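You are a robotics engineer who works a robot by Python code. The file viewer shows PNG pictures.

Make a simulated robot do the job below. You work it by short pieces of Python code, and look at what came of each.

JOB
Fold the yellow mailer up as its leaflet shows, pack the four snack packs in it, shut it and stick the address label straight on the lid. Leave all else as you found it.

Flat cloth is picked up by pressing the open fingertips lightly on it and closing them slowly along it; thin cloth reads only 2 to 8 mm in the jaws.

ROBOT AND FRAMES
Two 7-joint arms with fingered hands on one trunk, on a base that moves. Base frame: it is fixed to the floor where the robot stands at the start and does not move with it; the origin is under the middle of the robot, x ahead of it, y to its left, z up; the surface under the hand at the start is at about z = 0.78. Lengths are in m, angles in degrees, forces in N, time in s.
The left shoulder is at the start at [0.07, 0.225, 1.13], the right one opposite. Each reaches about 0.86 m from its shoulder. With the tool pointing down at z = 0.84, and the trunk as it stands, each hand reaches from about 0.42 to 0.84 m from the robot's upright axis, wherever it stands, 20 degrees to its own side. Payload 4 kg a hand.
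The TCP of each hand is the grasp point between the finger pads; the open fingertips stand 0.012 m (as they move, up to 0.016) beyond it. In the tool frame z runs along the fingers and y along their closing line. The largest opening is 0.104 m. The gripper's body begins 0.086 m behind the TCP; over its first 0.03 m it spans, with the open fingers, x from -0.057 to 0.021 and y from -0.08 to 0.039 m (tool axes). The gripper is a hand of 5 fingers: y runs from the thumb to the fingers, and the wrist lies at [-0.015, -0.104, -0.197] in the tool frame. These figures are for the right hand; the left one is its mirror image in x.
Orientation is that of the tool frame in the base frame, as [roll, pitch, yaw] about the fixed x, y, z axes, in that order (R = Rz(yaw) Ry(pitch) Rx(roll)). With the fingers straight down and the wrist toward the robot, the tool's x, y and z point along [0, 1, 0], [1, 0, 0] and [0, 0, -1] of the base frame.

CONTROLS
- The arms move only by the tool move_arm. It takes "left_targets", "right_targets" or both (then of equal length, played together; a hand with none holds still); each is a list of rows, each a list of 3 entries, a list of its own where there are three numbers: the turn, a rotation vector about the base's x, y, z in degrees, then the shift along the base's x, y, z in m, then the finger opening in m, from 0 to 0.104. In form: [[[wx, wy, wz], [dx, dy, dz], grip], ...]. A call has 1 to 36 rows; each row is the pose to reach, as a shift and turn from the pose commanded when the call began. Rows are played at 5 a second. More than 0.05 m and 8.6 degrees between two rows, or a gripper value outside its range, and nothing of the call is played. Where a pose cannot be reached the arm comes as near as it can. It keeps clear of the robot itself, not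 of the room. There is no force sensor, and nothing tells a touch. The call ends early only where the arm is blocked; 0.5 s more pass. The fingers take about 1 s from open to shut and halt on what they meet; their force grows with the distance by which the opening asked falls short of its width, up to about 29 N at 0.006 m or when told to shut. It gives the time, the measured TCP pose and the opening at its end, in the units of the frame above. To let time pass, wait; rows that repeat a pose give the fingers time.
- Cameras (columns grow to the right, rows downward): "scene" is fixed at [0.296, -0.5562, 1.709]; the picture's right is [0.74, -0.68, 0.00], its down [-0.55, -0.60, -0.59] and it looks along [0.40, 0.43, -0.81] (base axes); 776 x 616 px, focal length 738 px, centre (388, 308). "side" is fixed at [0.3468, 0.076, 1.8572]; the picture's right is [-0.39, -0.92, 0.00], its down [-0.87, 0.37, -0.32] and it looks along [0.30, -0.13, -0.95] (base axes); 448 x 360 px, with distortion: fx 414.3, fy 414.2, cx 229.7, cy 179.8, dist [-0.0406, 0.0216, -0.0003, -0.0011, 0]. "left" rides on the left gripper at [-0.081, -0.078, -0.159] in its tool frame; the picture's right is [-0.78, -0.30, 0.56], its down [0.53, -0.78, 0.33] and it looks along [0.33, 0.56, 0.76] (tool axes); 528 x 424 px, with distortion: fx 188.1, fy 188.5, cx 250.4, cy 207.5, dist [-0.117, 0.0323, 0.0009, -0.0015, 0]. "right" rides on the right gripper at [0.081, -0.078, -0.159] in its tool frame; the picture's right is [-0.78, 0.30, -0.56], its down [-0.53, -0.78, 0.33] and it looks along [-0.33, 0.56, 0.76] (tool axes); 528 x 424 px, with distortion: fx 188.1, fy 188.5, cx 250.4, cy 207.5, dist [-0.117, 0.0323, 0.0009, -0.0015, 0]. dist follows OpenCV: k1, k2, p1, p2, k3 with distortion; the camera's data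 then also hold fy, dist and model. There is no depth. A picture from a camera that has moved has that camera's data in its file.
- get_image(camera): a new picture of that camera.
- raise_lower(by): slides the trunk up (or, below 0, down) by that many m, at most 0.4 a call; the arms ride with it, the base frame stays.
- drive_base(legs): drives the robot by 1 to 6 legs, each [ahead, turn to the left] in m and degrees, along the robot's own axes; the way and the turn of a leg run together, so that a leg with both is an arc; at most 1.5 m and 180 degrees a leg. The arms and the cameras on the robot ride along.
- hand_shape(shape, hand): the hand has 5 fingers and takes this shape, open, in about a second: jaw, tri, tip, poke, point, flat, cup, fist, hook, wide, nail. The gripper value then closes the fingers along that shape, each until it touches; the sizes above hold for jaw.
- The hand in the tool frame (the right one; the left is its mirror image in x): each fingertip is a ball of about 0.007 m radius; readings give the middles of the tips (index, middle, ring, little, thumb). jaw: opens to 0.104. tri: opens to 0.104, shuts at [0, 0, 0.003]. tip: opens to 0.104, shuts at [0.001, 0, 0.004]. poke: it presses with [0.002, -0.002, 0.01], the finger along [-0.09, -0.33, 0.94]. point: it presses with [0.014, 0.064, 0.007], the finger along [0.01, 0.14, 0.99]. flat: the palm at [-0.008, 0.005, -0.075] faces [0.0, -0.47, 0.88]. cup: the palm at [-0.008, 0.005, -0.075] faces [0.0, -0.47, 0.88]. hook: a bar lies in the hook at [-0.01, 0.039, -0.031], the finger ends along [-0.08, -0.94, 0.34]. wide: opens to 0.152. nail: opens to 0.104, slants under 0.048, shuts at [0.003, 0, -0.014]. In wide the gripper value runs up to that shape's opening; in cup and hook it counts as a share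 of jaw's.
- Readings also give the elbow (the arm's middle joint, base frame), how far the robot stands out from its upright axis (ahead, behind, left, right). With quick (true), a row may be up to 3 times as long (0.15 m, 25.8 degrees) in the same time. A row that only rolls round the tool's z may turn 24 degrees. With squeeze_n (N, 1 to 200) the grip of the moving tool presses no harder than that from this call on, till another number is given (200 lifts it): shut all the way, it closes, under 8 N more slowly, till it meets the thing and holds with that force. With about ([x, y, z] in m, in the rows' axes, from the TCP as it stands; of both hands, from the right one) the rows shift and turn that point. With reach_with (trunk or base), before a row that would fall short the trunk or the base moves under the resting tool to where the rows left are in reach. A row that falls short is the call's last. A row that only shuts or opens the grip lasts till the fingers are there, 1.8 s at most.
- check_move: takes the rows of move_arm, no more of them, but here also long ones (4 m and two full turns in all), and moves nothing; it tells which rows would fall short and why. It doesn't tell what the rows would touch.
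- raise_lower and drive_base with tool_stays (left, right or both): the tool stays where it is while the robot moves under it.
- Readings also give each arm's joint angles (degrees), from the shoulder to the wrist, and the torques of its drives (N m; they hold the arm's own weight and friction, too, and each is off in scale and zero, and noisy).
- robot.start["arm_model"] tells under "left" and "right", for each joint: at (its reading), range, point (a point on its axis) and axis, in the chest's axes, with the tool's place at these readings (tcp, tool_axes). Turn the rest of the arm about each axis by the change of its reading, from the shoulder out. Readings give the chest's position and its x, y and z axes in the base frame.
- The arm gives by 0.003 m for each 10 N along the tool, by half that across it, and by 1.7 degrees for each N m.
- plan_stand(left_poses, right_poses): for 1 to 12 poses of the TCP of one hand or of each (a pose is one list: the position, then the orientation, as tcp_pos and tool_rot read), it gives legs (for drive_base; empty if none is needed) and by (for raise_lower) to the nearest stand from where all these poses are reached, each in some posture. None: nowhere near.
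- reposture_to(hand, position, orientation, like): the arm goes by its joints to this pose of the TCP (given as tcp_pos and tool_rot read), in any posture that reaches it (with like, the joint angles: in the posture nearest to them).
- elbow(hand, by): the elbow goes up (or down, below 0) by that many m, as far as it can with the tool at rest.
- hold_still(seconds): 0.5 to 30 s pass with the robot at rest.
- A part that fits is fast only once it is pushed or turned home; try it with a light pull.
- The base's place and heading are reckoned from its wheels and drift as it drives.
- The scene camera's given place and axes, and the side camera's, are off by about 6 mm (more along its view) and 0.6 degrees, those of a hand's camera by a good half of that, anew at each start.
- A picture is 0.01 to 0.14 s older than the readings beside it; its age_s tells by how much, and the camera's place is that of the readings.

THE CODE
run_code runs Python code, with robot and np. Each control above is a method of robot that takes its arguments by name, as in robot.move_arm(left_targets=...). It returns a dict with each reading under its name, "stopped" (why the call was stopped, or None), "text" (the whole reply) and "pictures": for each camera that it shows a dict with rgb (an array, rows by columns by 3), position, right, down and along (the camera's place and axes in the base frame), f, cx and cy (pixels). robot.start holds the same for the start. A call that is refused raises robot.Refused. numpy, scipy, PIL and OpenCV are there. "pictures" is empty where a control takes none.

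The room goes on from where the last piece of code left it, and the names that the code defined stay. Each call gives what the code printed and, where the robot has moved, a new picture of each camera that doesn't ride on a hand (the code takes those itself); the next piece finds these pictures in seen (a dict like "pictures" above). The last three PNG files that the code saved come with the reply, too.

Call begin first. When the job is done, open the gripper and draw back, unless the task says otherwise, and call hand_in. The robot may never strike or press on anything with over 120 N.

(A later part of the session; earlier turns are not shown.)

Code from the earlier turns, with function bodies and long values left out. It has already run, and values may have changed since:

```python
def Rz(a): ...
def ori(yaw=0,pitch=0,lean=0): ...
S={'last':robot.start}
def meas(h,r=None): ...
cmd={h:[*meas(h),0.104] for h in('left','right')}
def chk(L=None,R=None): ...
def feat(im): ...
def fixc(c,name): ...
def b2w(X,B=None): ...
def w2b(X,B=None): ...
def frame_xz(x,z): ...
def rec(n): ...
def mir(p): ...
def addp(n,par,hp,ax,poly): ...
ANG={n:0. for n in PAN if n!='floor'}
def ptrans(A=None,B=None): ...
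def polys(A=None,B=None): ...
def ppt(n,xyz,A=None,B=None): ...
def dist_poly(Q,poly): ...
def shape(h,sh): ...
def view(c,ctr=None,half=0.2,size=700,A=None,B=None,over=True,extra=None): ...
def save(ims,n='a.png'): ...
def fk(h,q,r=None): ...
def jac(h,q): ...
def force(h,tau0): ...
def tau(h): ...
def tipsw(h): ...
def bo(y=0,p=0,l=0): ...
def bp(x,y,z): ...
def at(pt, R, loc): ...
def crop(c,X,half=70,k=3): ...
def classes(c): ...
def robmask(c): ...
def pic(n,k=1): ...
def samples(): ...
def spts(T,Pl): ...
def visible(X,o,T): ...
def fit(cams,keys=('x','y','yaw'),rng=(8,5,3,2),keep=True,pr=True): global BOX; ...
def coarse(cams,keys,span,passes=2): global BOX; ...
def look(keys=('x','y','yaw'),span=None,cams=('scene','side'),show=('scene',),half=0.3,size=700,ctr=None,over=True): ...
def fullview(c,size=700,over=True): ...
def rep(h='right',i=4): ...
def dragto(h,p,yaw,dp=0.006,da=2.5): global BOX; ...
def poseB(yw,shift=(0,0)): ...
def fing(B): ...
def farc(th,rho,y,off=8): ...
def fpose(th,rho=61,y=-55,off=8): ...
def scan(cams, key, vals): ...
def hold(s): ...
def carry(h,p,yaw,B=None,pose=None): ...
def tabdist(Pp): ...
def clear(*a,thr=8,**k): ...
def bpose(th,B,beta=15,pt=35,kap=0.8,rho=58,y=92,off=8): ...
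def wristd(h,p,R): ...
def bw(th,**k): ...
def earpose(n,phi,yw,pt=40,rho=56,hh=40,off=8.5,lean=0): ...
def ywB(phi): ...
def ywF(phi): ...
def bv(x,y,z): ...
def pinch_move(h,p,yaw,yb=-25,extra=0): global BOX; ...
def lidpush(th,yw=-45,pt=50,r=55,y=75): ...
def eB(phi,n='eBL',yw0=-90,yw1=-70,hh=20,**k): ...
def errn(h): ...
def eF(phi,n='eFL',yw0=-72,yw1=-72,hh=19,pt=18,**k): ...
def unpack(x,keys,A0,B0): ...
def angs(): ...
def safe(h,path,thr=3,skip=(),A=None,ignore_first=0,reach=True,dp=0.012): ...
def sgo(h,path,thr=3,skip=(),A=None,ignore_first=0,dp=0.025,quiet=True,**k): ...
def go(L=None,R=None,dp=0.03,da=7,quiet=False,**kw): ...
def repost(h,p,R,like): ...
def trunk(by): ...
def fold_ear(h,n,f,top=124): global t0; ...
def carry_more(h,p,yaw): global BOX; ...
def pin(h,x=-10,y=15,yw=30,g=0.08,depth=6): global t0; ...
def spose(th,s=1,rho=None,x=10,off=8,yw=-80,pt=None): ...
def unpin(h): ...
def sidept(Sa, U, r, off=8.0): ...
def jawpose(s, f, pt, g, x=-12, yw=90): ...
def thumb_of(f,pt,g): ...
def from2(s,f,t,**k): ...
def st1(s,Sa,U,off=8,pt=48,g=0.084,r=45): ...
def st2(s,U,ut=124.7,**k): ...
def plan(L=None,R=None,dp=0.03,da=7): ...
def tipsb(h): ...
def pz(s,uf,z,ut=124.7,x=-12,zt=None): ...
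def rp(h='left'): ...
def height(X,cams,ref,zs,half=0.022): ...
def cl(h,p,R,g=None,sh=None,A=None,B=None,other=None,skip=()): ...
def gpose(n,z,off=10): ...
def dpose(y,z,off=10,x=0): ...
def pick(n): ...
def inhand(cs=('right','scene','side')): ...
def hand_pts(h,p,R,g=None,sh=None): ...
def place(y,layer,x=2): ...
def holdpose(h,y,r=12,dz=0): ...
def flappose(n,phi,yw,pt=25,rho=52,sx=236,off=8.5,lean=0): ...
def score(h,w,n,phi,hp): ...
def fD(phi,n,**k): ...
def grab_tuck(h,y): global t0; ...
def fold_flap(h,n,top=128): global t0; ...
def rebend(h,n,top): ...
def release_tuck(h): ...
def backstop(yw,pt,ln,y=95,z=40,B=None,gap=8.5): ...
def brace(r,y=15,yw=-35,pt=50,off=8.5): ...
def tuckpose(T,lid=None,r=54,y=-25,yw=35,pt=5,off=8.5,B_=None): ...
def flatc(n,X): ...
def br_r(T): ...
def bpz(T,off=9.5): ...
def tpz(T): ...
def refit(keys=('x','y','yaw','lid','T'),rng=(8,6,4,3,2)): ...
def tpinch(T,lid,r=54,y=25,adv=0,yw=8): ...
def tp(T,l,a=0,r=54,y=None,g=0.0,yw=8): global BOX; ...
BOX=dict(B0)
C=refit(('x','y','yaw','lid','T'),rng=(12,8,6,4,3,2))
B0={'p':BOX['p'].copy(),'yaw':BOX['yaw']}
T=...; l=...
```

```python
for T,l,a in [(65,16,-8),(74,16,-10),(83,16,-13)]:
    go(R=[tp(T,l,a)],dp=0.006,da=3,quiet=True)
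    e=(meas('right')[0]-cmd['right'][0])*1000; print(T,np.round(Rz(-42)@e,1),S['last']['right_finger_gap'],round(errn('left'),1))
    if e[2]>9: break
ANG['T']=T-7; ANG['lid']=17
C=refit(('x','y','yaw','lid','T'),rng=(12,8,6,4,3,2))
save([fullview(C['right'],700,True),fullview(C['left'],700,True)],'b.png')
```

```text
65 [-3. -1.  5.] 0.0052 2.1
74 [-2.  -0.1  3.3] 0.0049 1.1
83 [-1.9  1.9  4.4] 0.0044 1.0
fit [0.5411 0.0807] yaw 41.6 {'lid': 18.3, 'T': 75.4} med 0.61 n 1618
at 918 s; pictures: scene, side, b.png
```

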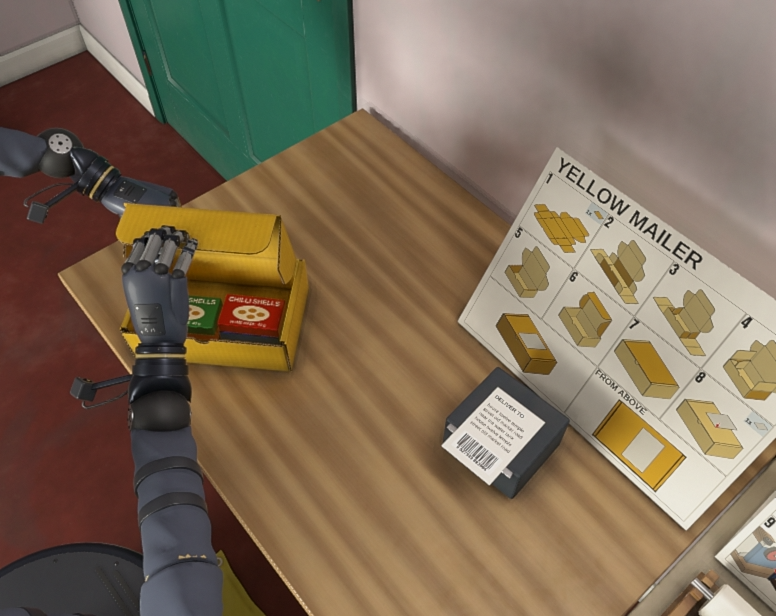

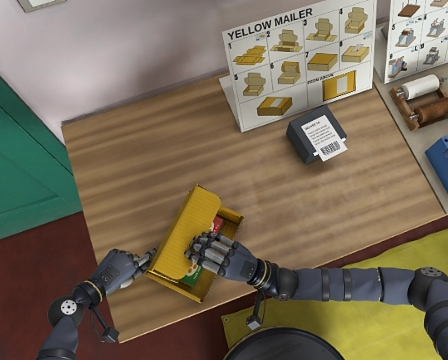

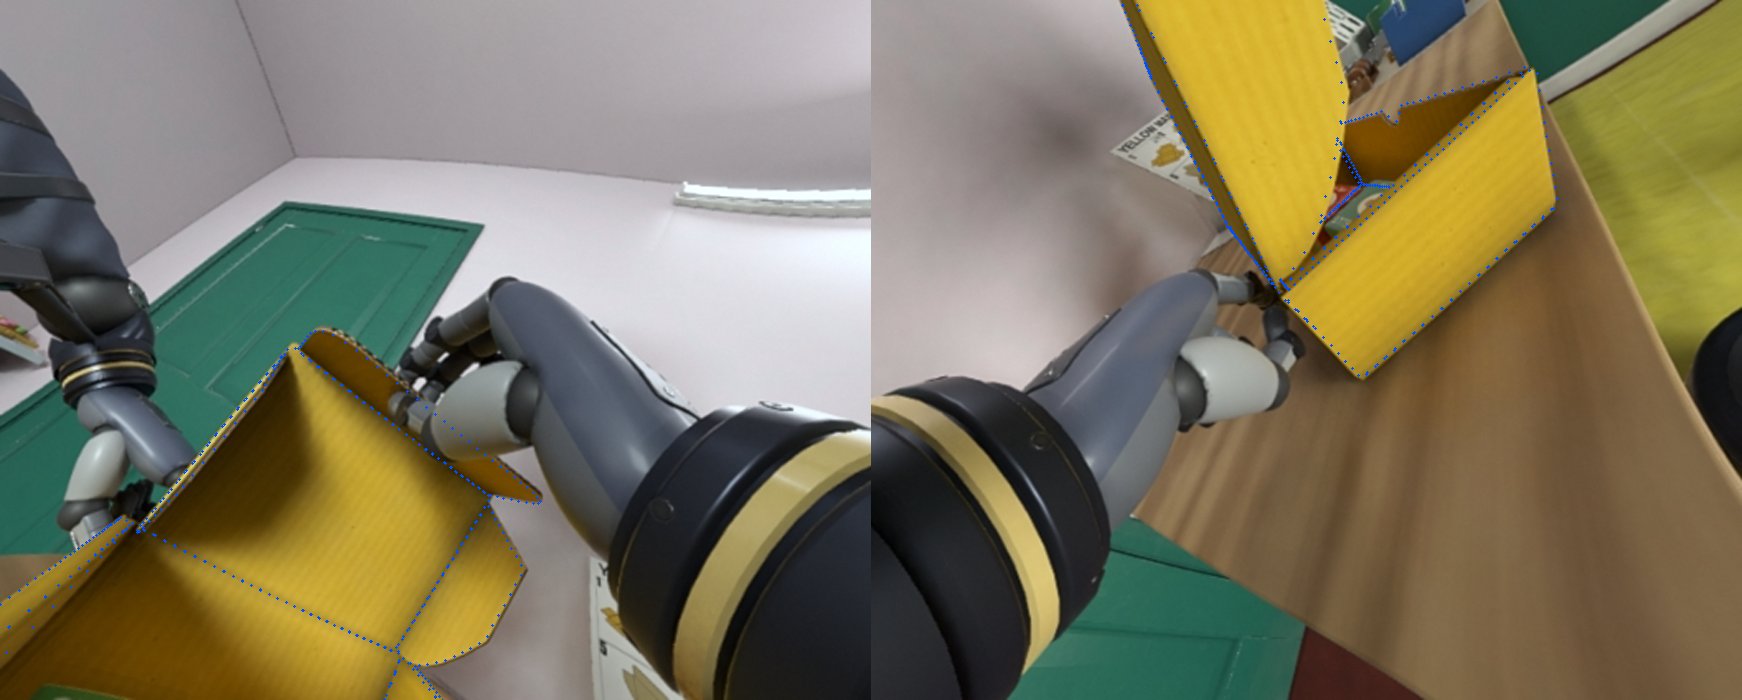

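```python
B0={'p':(B0['p']+BOX['p'])/2,'yaw':41.8}
for T,l,a in [(92,17,-17),(102,17,-22)]:
    go(R=[tp(T,l,a)],dp=0.006,da=3,quiet=True)
    e=(meas('right')[0]-cmd['right'][0])*1000; print(T,np.round(Rz(-42)@e,1),S['last']['right_finger_gap'],round(errn('left'),1))
    if e[2]>9: break
ANG['T']=T-6; ANG['lid']=18
C=refit(('x','y','yaw','lid','T'),rng=(12,8,6,4,3,2))
save([fullview(C['right'],700,True),view(C['scene'],half=0.2,ctr=b2w([0,0,0.1]))],'b.png')
```

```text
92 [-2.5 -0.2  1.3] 0.0043 1.1
102 [-1.8  0.8  3.5] 0.0038 1.0
fit [0.541  0.0808] yaw 41.6 {'lid': 18.1, 'T': 98.2} med 0.61 n 1618
at 920 s; pictures: scene, side, b.png
```

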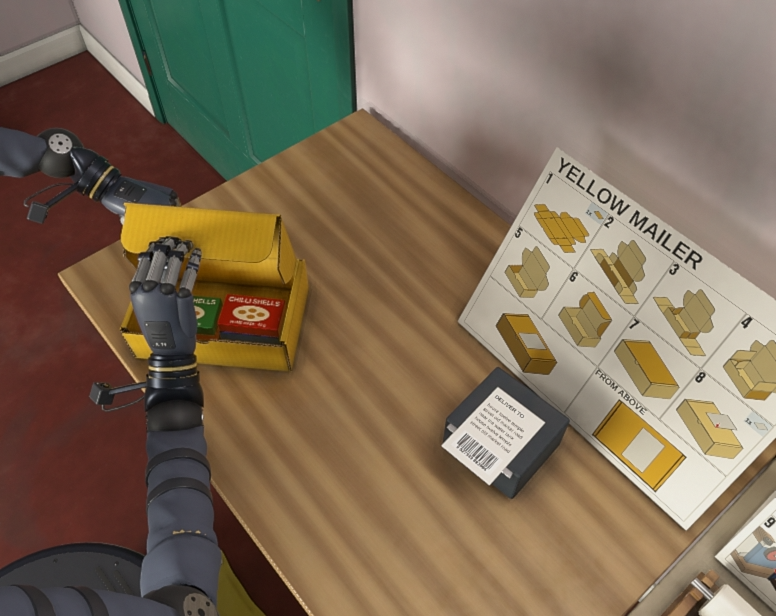

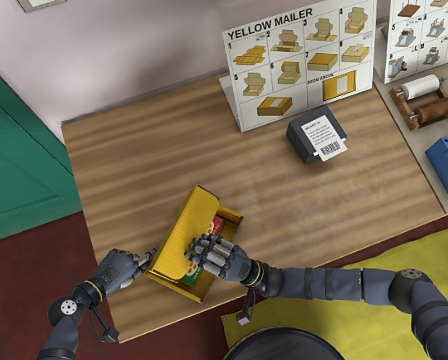

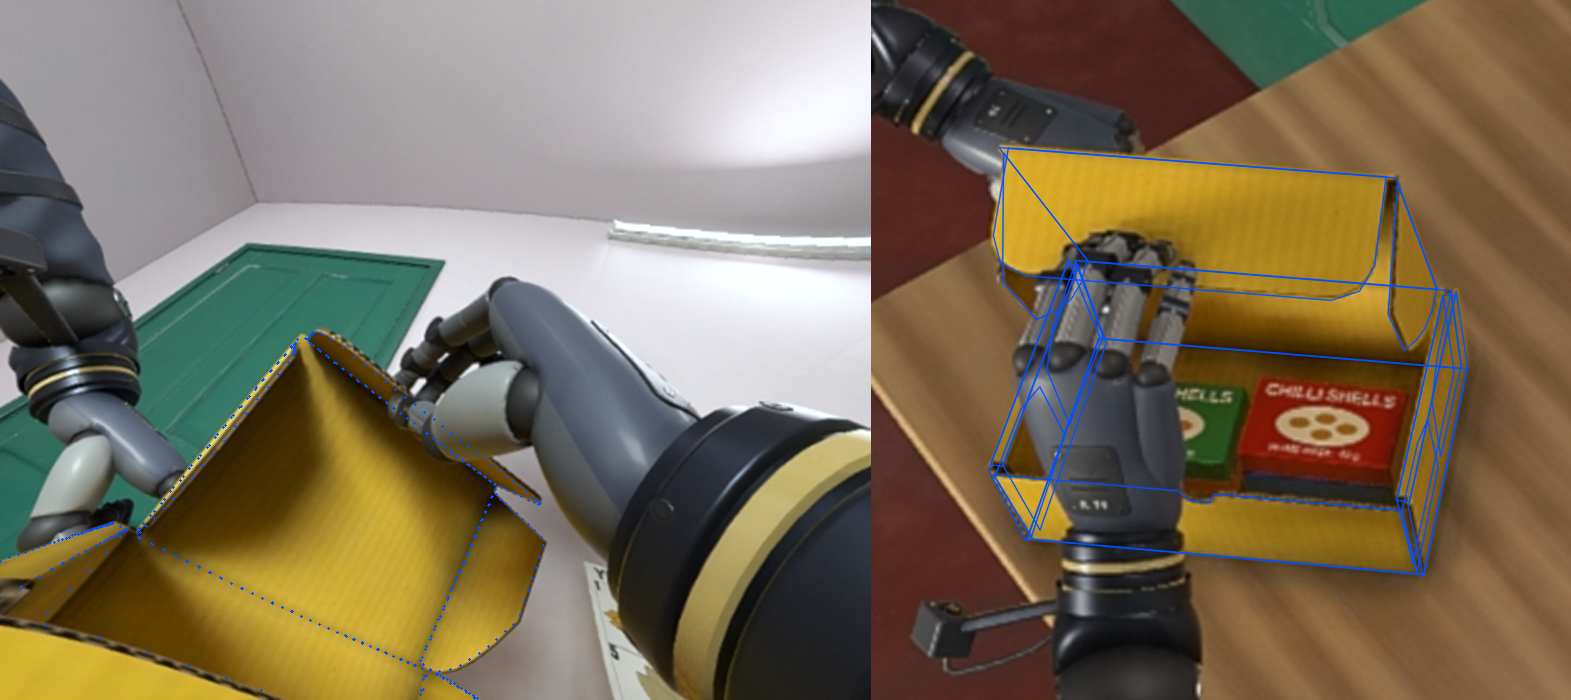

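```python
B0={'p':BOX['p'].copy(),'yaw':BOX['yaw']}
go(R=[tp(85,16,-15),tp(67,14,-8)],dp=0.008,da=4)
p,R,g=cmd['right']
go(R=[(p,R,0.03)],quiet=True); hold(0.5)
ANG['T']=65; ANG['lid']=14
C=refit(('x','y','yaw','lid','T'),rng=(12,8,6,4,3,2))
go(R=[(p-R[:,2]*0.05,R,0.03)],dp=0.012)
C=refit(('x','y','yaw','lid','T','DL','DR'))
save([fullview(C['right'],700,True),view(C['scene'],half=0.2,ctr=b2w([0,0,0.1]))],'b.png')
```

```text
right p [0.5107 0.1012 1.006 ] err mm [-0.4 -0.1 -0.8] rot err [ 0.2  0.1 -0.1] gap 0.0035 q [ 23  21 -57 106 -94 -15 114]
fit [0.5402 0.0808] yaw 41.4 {'lid': 14.2, 'T': 61.6} med 0.63 n 1561
right p [0.474  0.07   1.0234] err mm [-1.7  0.1  0.3] rot err [ 0.1 -0.  -0. ] gap 0.0293 q [ 17  27 -54 116 -84 -14 102]
fit [0.5402 0.0815] yaw 41.4 {'lid': 14.3, 'T': 62.5, 'DL': 91.1, 'DR': 88.8} med 0.52 n 1595
at 925 s; pictures: scene, side, b.png
```

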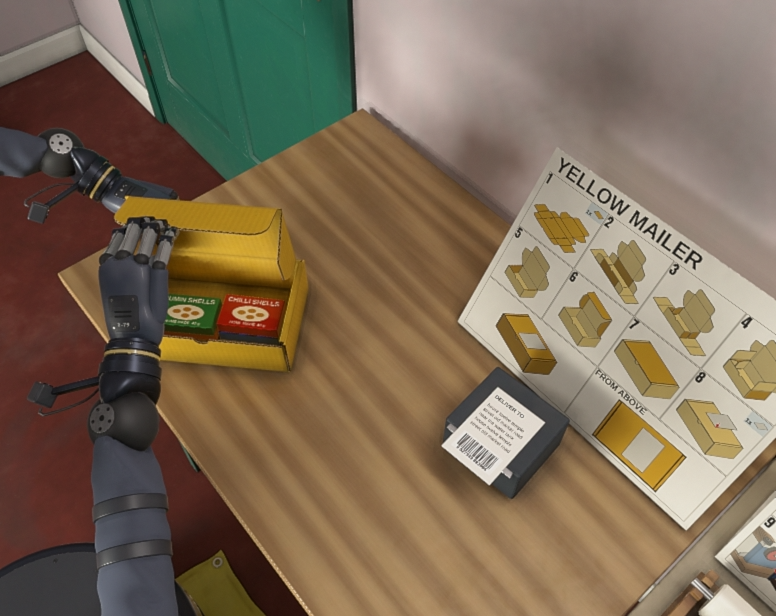

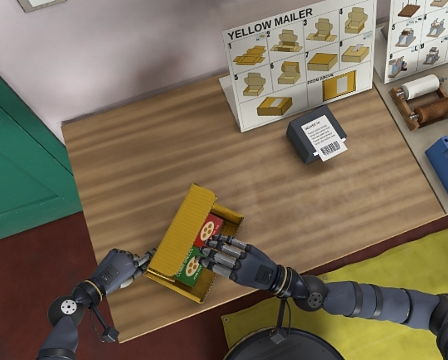

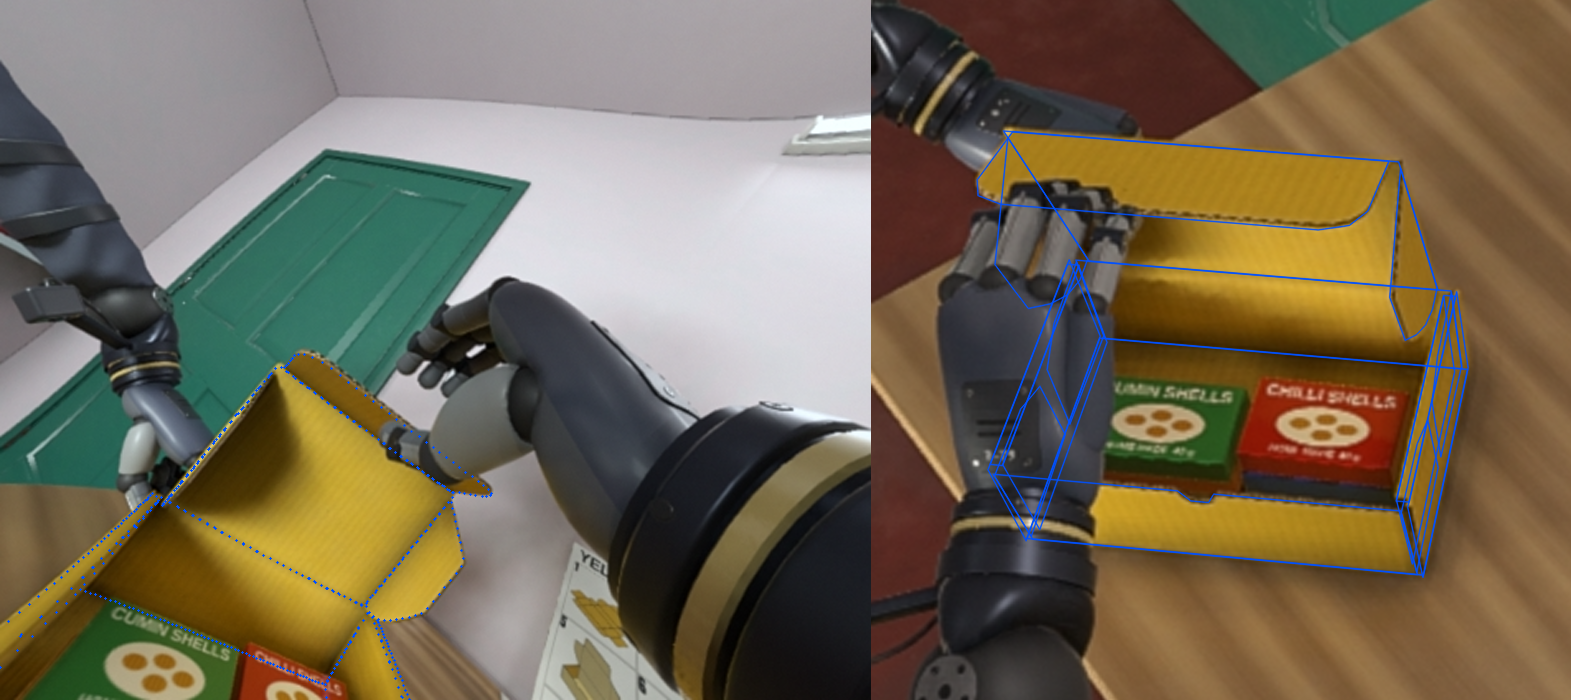

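```python
go(R=[(cmd['right'][0]+[-0.01,-0.01,0.03],cmd['right'][1],0.07)],quiet=True); hold(0.6)
p,R=meas('right'); TL=(np.array(tipsw('right'))-p)@R*1000; print(np.round(TL,1),S['last']['right_finger_gap'])
TH=TL[4].copy()
B0={'p':BOX['p'].copy(),'yaw':BOX['yaw']}
def thp(T,l,r,pt,y=48,off=8.5,g=0.07,yw=0):
    R=ori(B0['yaw']+yw,pt); P=ppt('T',np.array([290.5+r,y,-off])/1000,{'T':T,'lid':l},B0); return (at(P,R,TH),R,g)
SEQ=[(62,14,50,-3),(75,22,48,0),(88,32,46,3),(97,45,44,8),(104,56,42.5,11),(106,63,42,12),(104,69,41.5,10)]
for T,l,r,pt in SEQ:
    p,R,g=thp(T,l,r,pt); A={'T':T,'lid':l}
    Rl,tl=ptrans(A,B0)['lid']; ft=((p+(R@TL[:4].T).T/1000)-tl)@Rl*1000
    tip=w2b(ppt('T',[0.3585,0,0],A,B0))*1000
    print(T,l,np.round(p,3),'%.2f'%wristd('right',p,R),'tip',np.round(tip[[0,2]]),'fing s',np.round(290.5-ft[1,0]),'h',np.round(-ft[:,2]-8),clear('right',p,R,g,A=A,thr=12),'|',clear('right',p,R,g,A=A,thr=12,skip=[('T','th2')]))
```

```text
[[  6.   41.3   3.5]
 [-10.9  42.5   3.8]
 [-28.2  43.2  -0.5]
 [-42.6  43.1 -12.1]
 [ -0.  -43.2   4.3]] 0.0694
62 14 [0.542 0.147 1.018] 0.51 tip [-19. 233.] fing s -9.0 h [34. 35. 37. 39.] T:th2=2 | 
75 22 [0.525 0.132 0.997] 0.48 tip [-40. 203.] fing s 8.0 h [28. 29. 31. 35.] T:th2=2 | 
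88 32 [0.511 0.119 0.97 ] 0.45 tip [-56. 167.] fing s 28.0 h [22. 23. 25. 31.] T:th2=1 | 
97 45 [0.498 0.108 0.941] 0.43 tip [-65. 127.] fing s 46.0 h [17. 18. 21. 27.] T:th2=1 | 
104 56 [0.492 0.103 0.914] 0.42 tip [-65.  95.] fing s 60.0 h [11. 12. 15. 23.] lid:ix2=11 T:th2=0 | lid:ix2=11 T:th1=9
106 63 [0.489 0.1   0.897] 0.42 tip [-65.  77.] fing s 68.0 h [ 5.  6. 10. 18.] lid:mi2=5 T:th2=-0 | lid:mi2=5 T:th1=7
104 69 [0.487 0.098 0.882] 0.43 tip [-67.  63.] fing s 73.0 h [-4. -3.  1. 10.] F:th2=11 lid:mi2=-4 T:th2=-0 | F:th2=11 lid:mi2=-4 T:th1=5
at 927 s; pictures: scene, side
```

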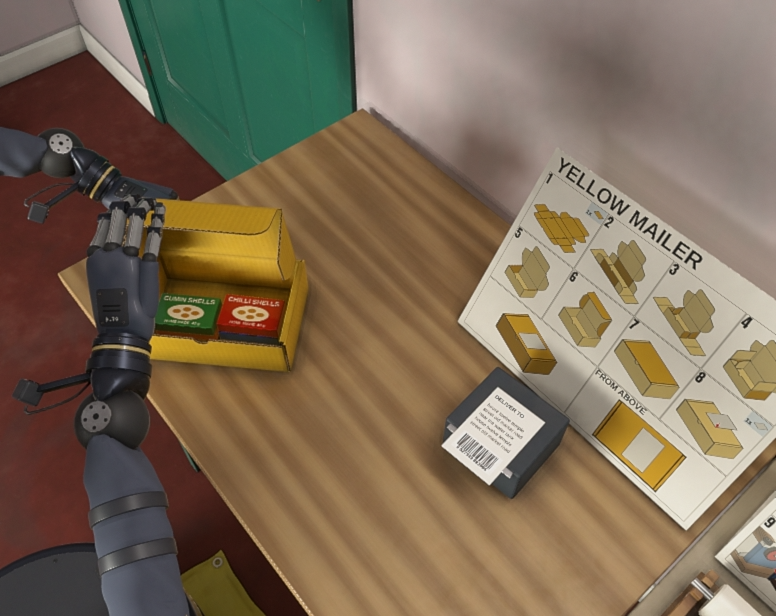

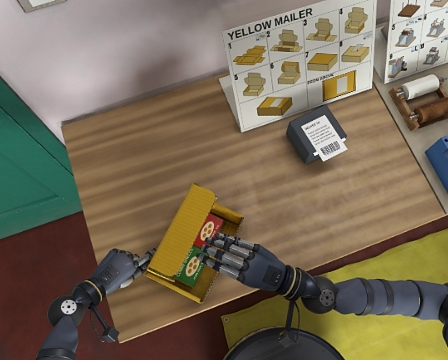

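```python
p1=thp(62,14,50,-3,off=24)
pc,Rc,_=cmd['right']
mid=(np.array([pc[0]+0.01,pc[1]+0.005,1.075]),ori(B0['yaw']+4,35),0.07)
mid2=(p1[0]+[-0.005,-0.005,0.025],p1[1],0.07)
sgo('right',[mid,mid2,p1],thr=6,quiet=False)
C=refit(('x','y','yaw','lid','T'))
p,R=meas('right'); print(np.round((np.array(tipsw('right'))-p)@R*1000,1))
save([fullview(C['right'],700,True),view(C['scene'],half=0.2,ctr=b2w([0,0,0.1]))],'b.png')
```

```text
right p [0.5453 0.1495 1.0325] err mm [ 0.5 -0.1 -0.5] rot err [-0.1  0.2 -0. ] gap 0.0698 q [ 86   3 -83  81  64 -69  39]
fit [0.5404 0.0816] yaw 41.5 {'lid': 14.2, 'T': 58.7} med 0.58 n 1464
[[  6.   41.3   3.5]
 [-10.9  42.5   3.8]
 [-28.2  43.2  -0.5]
 [-41.1  44.8 -12.9]
 [  0.  -43.2   4.3]]
at 930 s; pictures: scene, side, b.png
```

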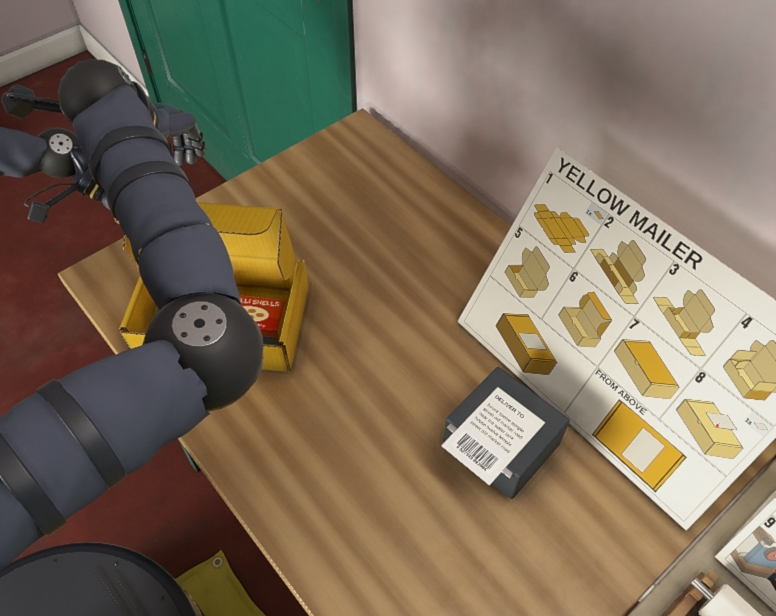

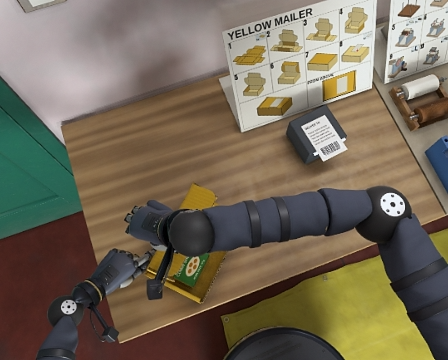

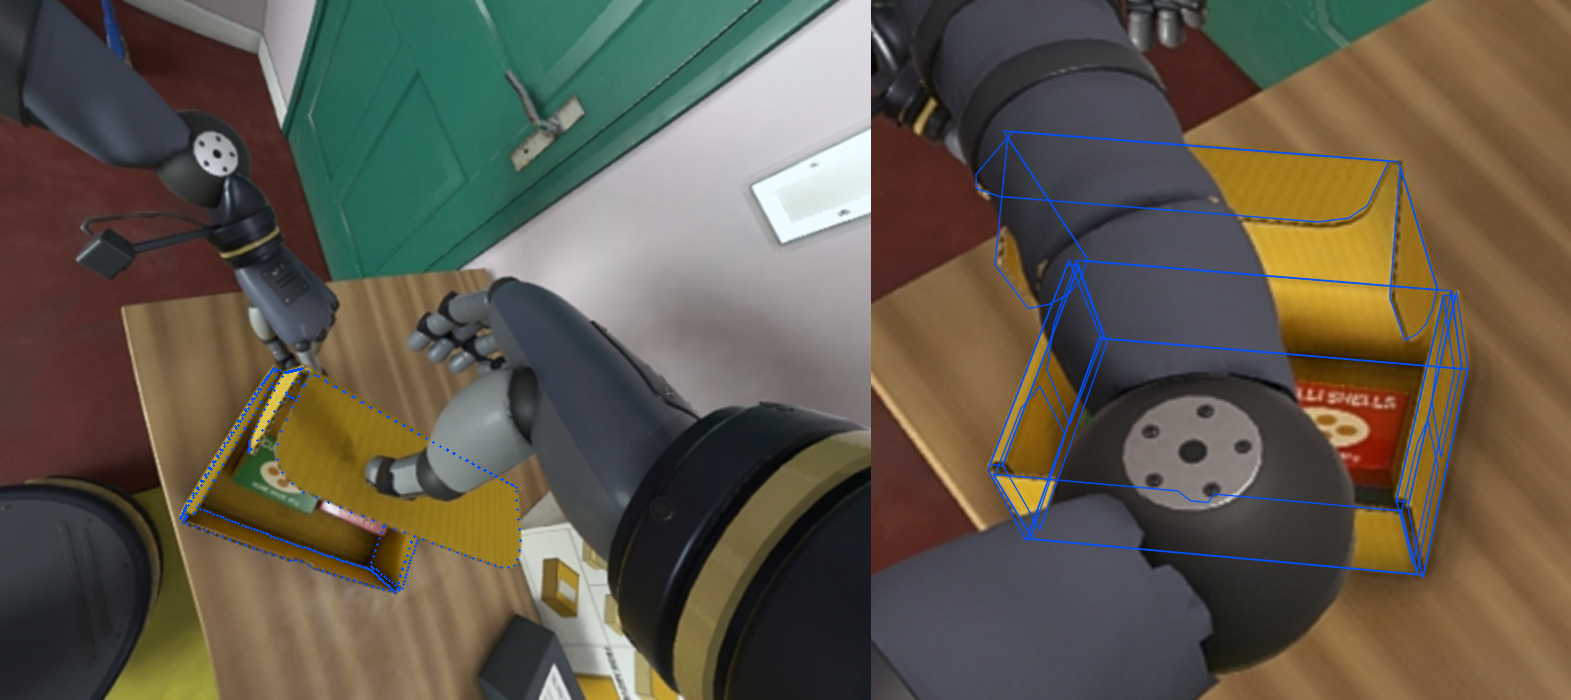

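```python
def st(tag=''):
    p,R=meas('right'); e=(p-cmd['right'][0])*1000; th=(np.array(tipsw('right'))[4]-p)@R*1000
    el=(meas('left')[0]-cmd['left'][0])*1000
    print(tag,'errR',np.round(Rz(-42)@e,1),'thumb',np.round(th,1),'errL',np.round(Rz(-42)@el,1))
def thr_():
    Rt,tt=ptrans()['T']; q=(np.array(tipsw('right'))[4]-tt)@Rt*1000; tip=w2b(ppt('T',[0.3585,0,0]))*1000
    Rl,tl=ptrans()['lid']; ft=(np.array(tipsw('right'))[:4]-tl)@Rl*1000
    print('thumb r %.1f y %.1f off %.1f'%(q[0]-290.5,q[1],-q[2]),'tip',np.round(tip[[0,2]],1),'fing h',np.round(-ft[:,2]-8))
go(R=[thp(60,14,50,-3)],dp=0.006,quiet=True); st()
go(R=[thp(68,17,49,-2),thp(76,22,48,0)],dp=0.006,quiet=True); st()
go(R=[thp(88,32,46,4)],dp=0.006,quiet=True); st()
ANG['T']=83; ANG['lid']=32
C=refit(('x','y','yaw','lid','T'),rng=(12,8,6,4,3,2)); thr_()
save([fullview(C['right'],700,True),fullview(C['left'],700,True)],'b.png')
```

```text
errR [ 0.2  0.5 -1.6] thumb [ -0.  -43.2   4.3] errL [-1.  -0.   0.9]
 errR [-0.8  1.4 -0.4] thumb [ -0.  -43.2   4.3] errL [-1.1  0.1  1. ]
 errR [-1.8  1.   1.6] thumb [  0.  -43.2   4.3] errL [ 0.2 -0.1  1. ]
fit [0.5405 0.0814] yaw 41.4 {'lid': 33.2, 'T': 79.7} med 0.48 n 1551
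thumb r 44.9 y 49.3 off 5.8 tip [-61.7 172.6] fing h [24. 25. 28. 35.]
at 934 s; pictures: scene, side, b.png
```

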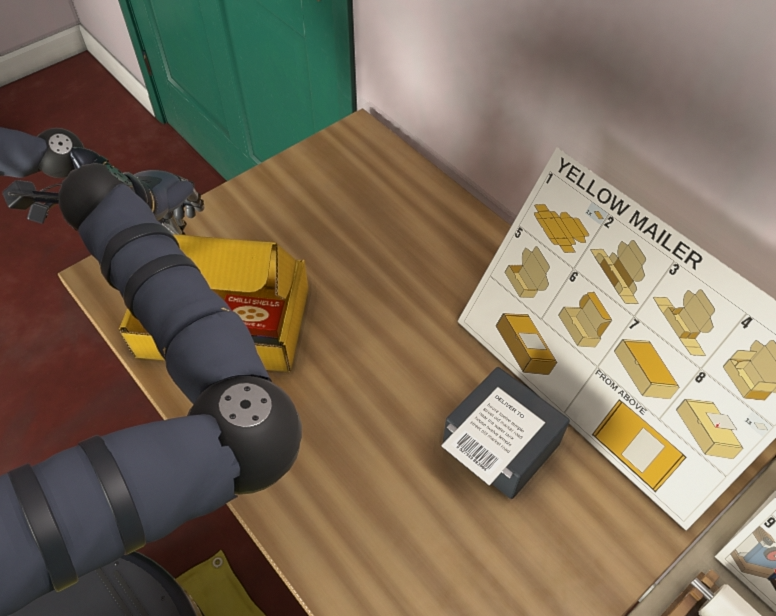

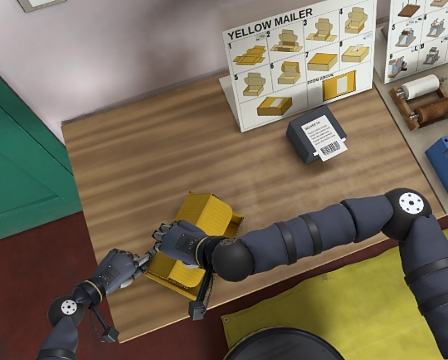

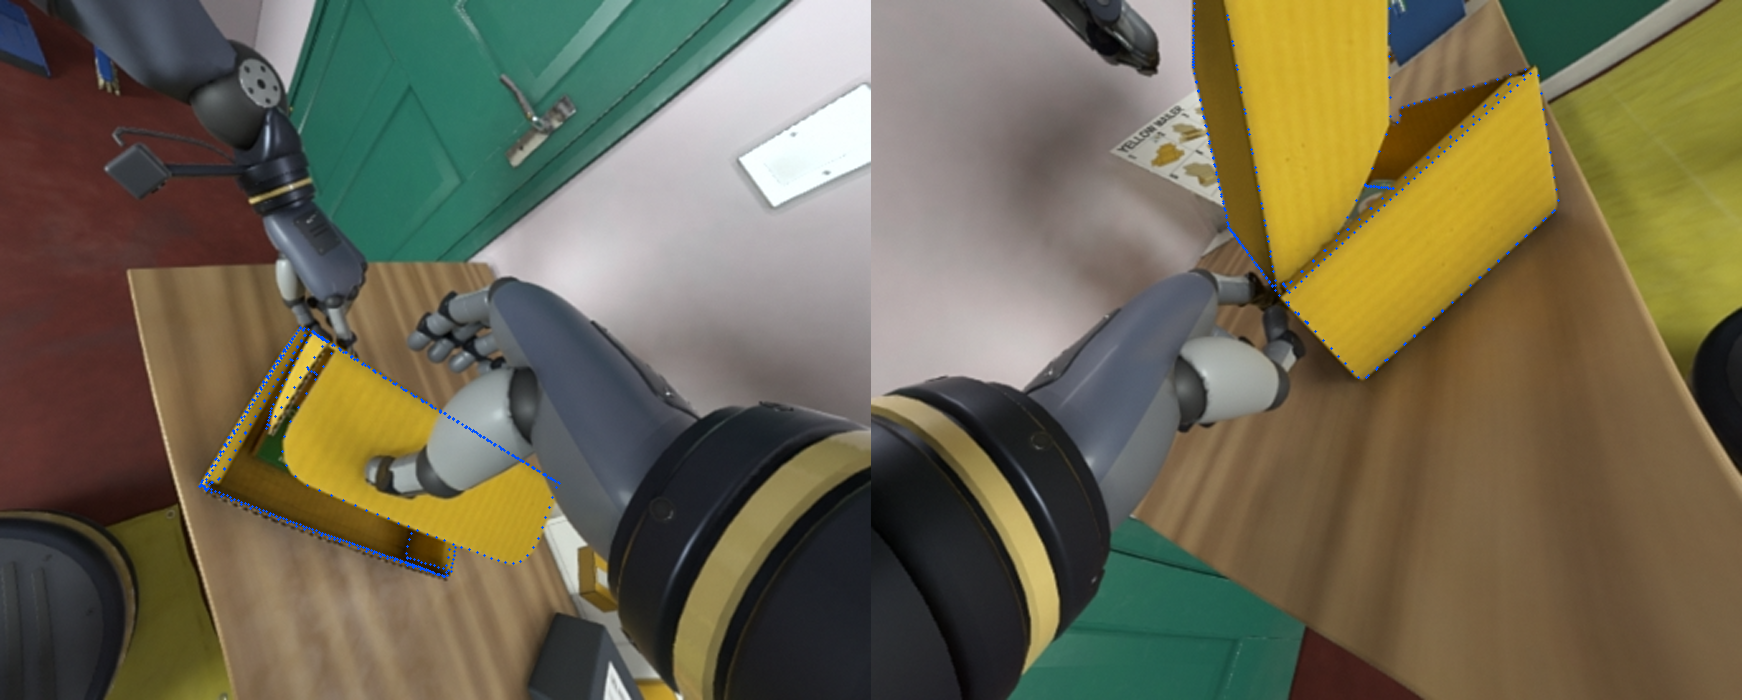

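```python
go(R=[thp(90,40,44,7,off=5),thp(97,49,42.5,11,off=4)],dp=0.006,quiet=True); st()
ANG['T']=95; ANG['lid']=49
C=refit(('x','y','yaw','lid','T'),rng=(12,8,6,4,3,2)); thr_()
save([fullview(C['right'],700,True),fullview(C['left'],700,True)],'b.png')
save([view(C['scene'],half=0.17,ctr=b2w([0,0,0.08]),over=False),view(C['side'],half=0.17,ctr=b2w([0,0,0.08]),over=False)],'a.png')
```

```text
errR [-1.7  0.2  1.3] thumb [ -0.3 -44.3   3.2] errL [ 0.2 -0.2  1.1]
fit [0.5408 0.0813] yaw 41.2 {'lid': 49.3, 'T': 96.1} med 0.46 n 1614
thumb r 41.9 y 48.3 off 7.8 tip [-69.9 116.8] fing h [18. 19. 22. 31.]
at 937 s; pictures: scene, side, b.png, a.png
```

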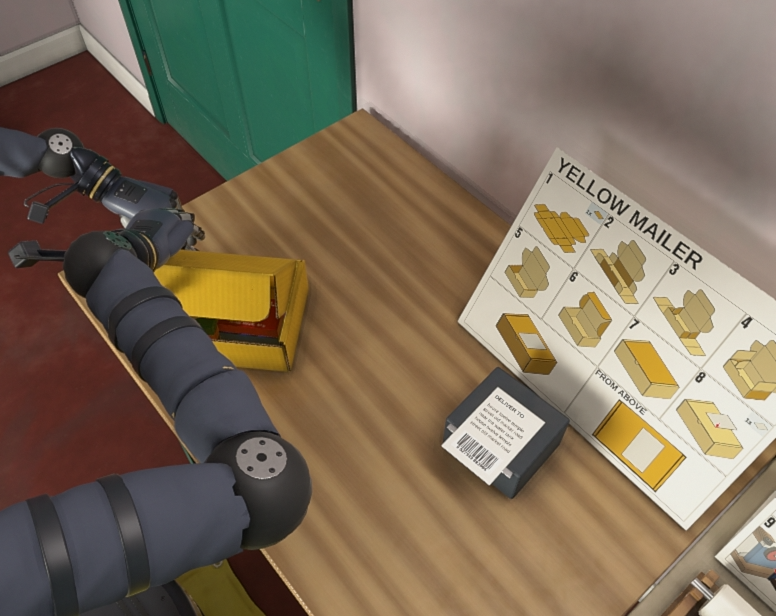

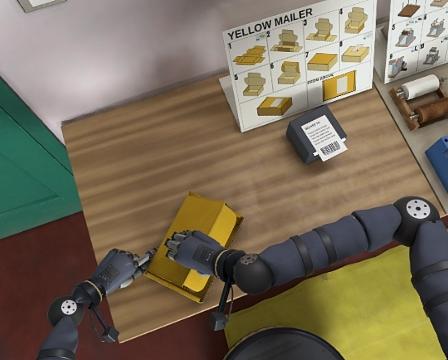

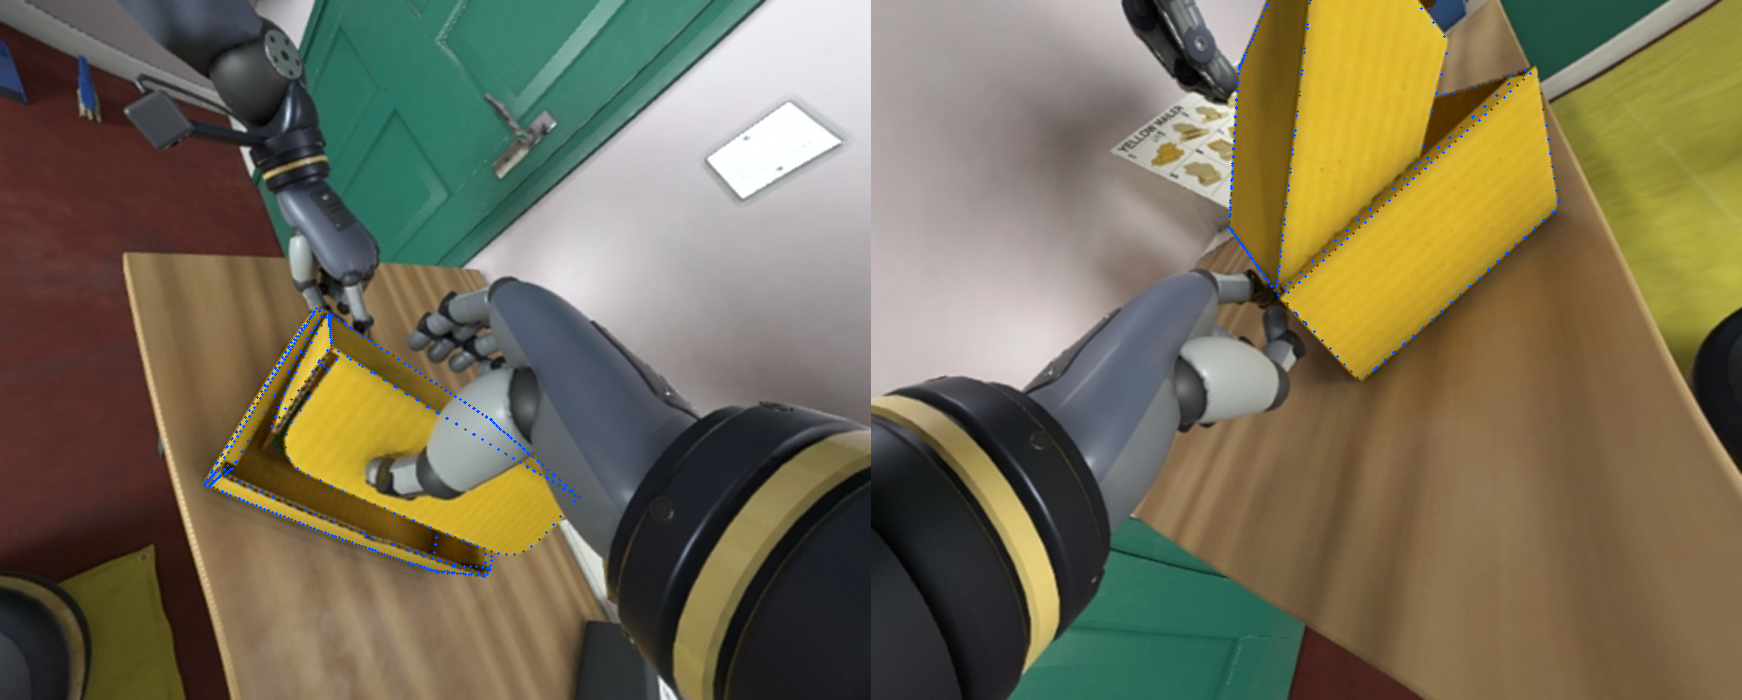

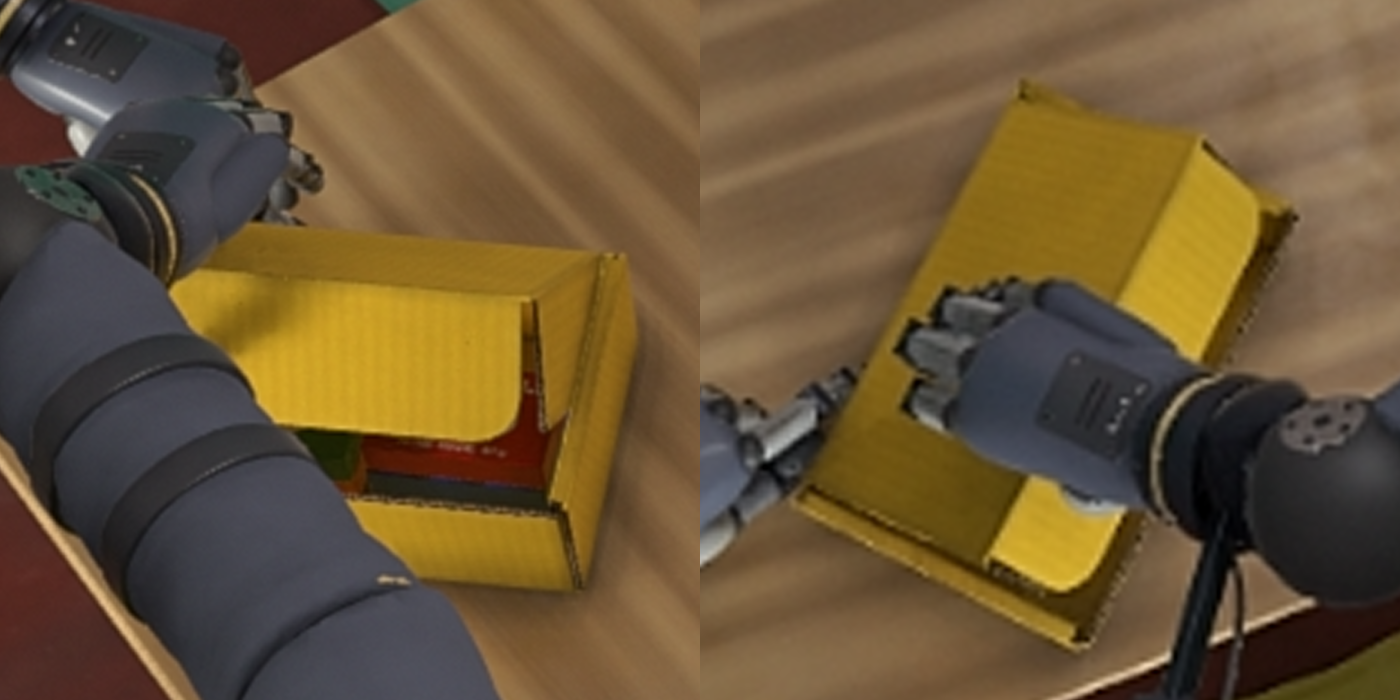

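```python
go(R=[thp(101,56,41,14,off=4),thp(103,61.5,40.5,16,off=4)],dp=0.005,quiet=True); st()
ANG['T']=102; ANG['lid']=61.5
C=refit(('x','y','yaw','lid','T','F'),rng=(8,6,4,3,2)); thr_()
print('front wall top',w2b(ppt('F',[-0.147,0,0]))*1000)
save([fullview(C['right'],800,False),fullview(C['left'],800,True)],'b.png')
save([view(C['scene'],half=0.15,ctr=b2w([-0.03,0,0.08]),over=False),view(C['side'],half=0.15,ctr=b2w([-0.03,0,0.08]),over=False)],'a.png')
```

```text
errR [-1.9  0.2  0.7] thumb [  0.4 -43.    3.1] errL [0.6 0.1 0.9]
fit [0.5408 0.0817] yaw 41.1 {'lid': 61.6, 'T': 102.0, 'F': 88.8} med 0.48 n 1654
thumb r 39.1 y 48.4 off 6.9 tip [-69.1  82.1] fing h [13. 13. 17. 27.]
front wall top [-75.535    0.      74.2839]
at 939 s; pictures: scene, side, b.png, a.png
```

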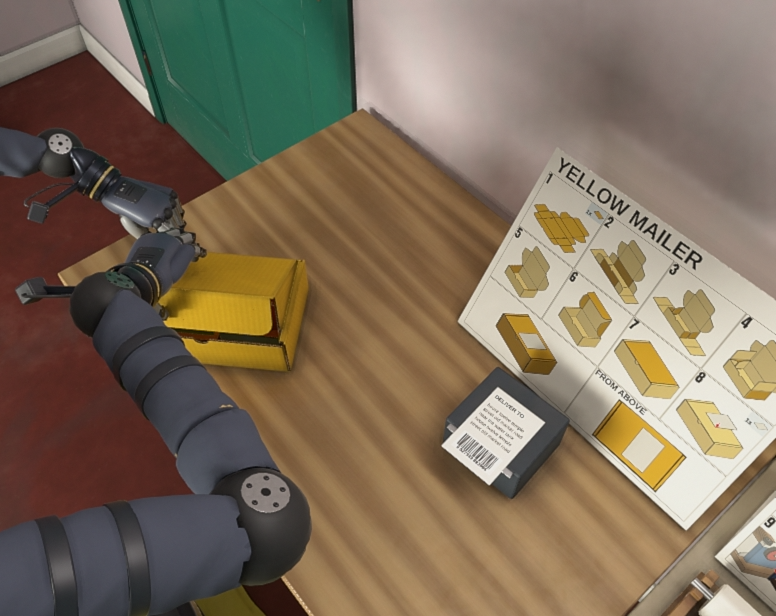

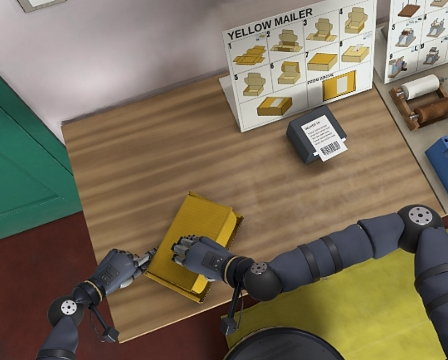

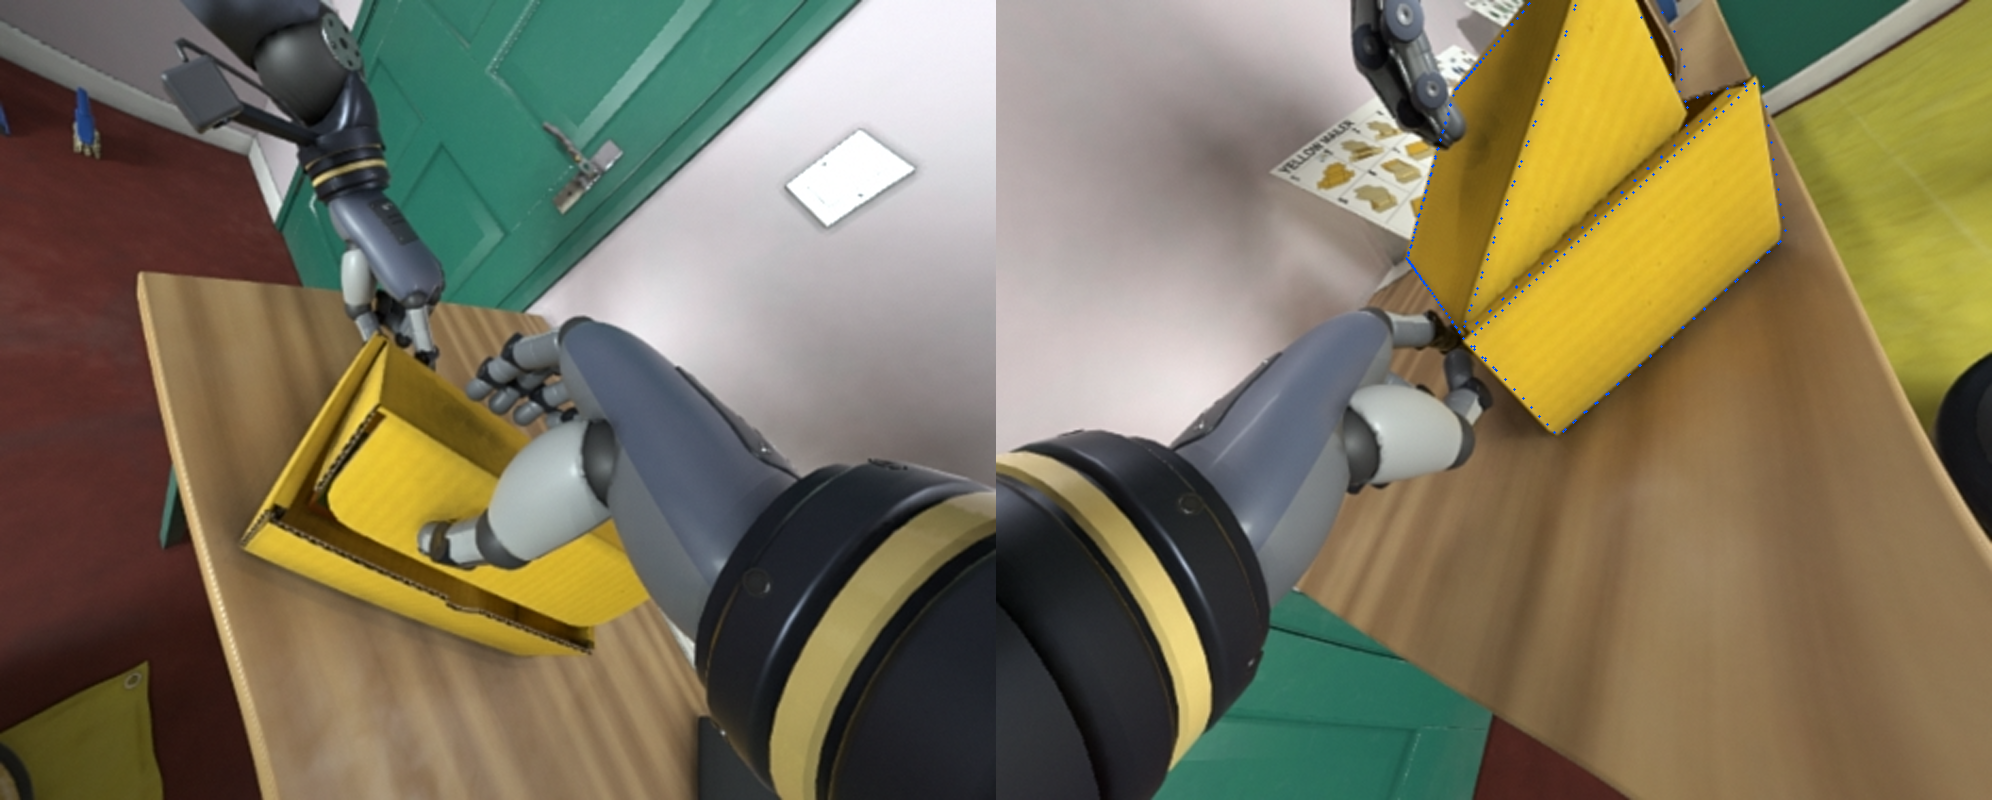

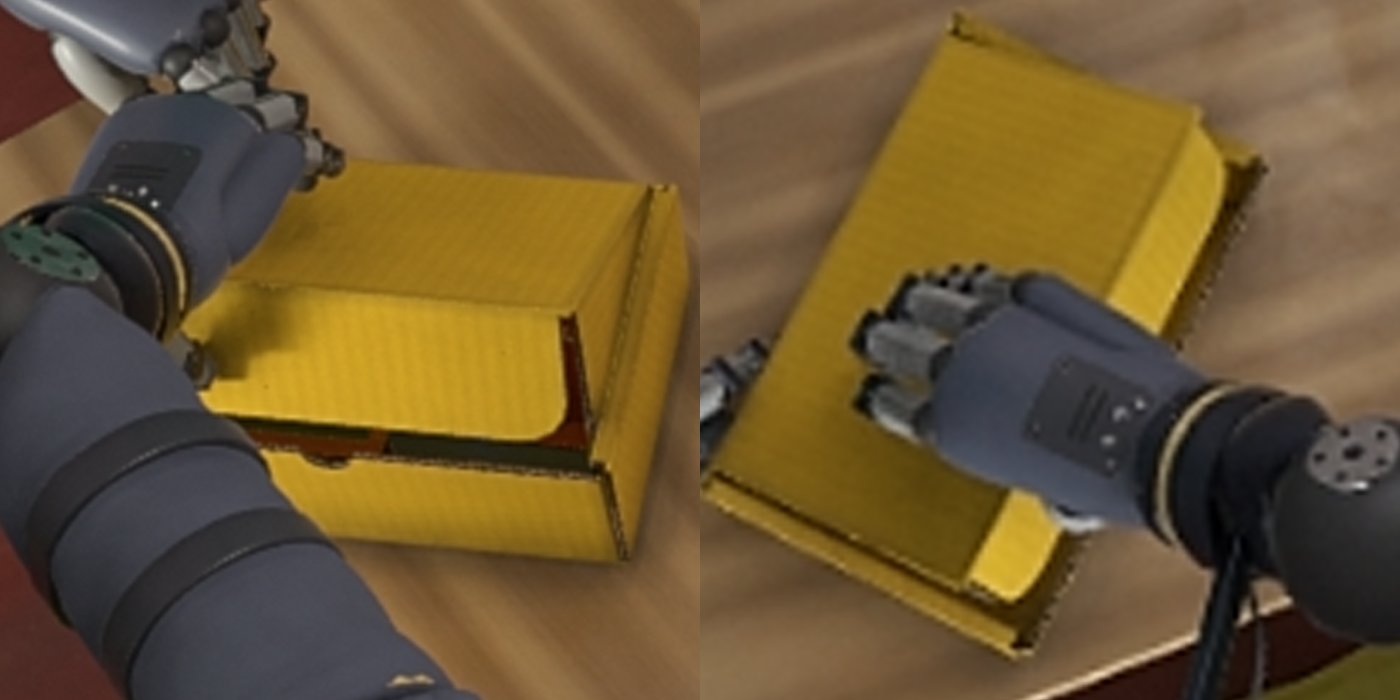

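```python
go(R=[thp(103,66,40,16,off=4),thp(102,70,39.5,14,off=4)],dp=0.004,quiet=True); st()
ANG['T']=101; ANG['lid']=70
C=refit(('x','y','yaw','lid','T','F'),rng=(8,6,4,3,2)); thr_()
save([fullview(C['right'],800,False),fullview(C['left'],800,True)],'b.png')
save([view(C['scene'],half=0.15,ctr=b2w([-0.03,0,0.08]),over=False),view(C['side'],half=0.15,ctr=b2w([-0.03,0,0.08]),over=False)],'a.png')
```

```text
errR [-0.1  0.2 -0.2] thumb [  0.4 -43.    3.1] errL [ 0.6 -0.1  0.9]
fit [0.5415 0.0818] yaw 41.1 {'lid': 69.4, 'T': 100.2, 'F': 86.5} med 0.46 n 1628
thumb r 40.4 y 48.9 off 4.5 tip [-71.   62.8] fing h [ 1.  2.  5. 16.]
at 940 s; pictures: scene, side, b.png, a.png
```

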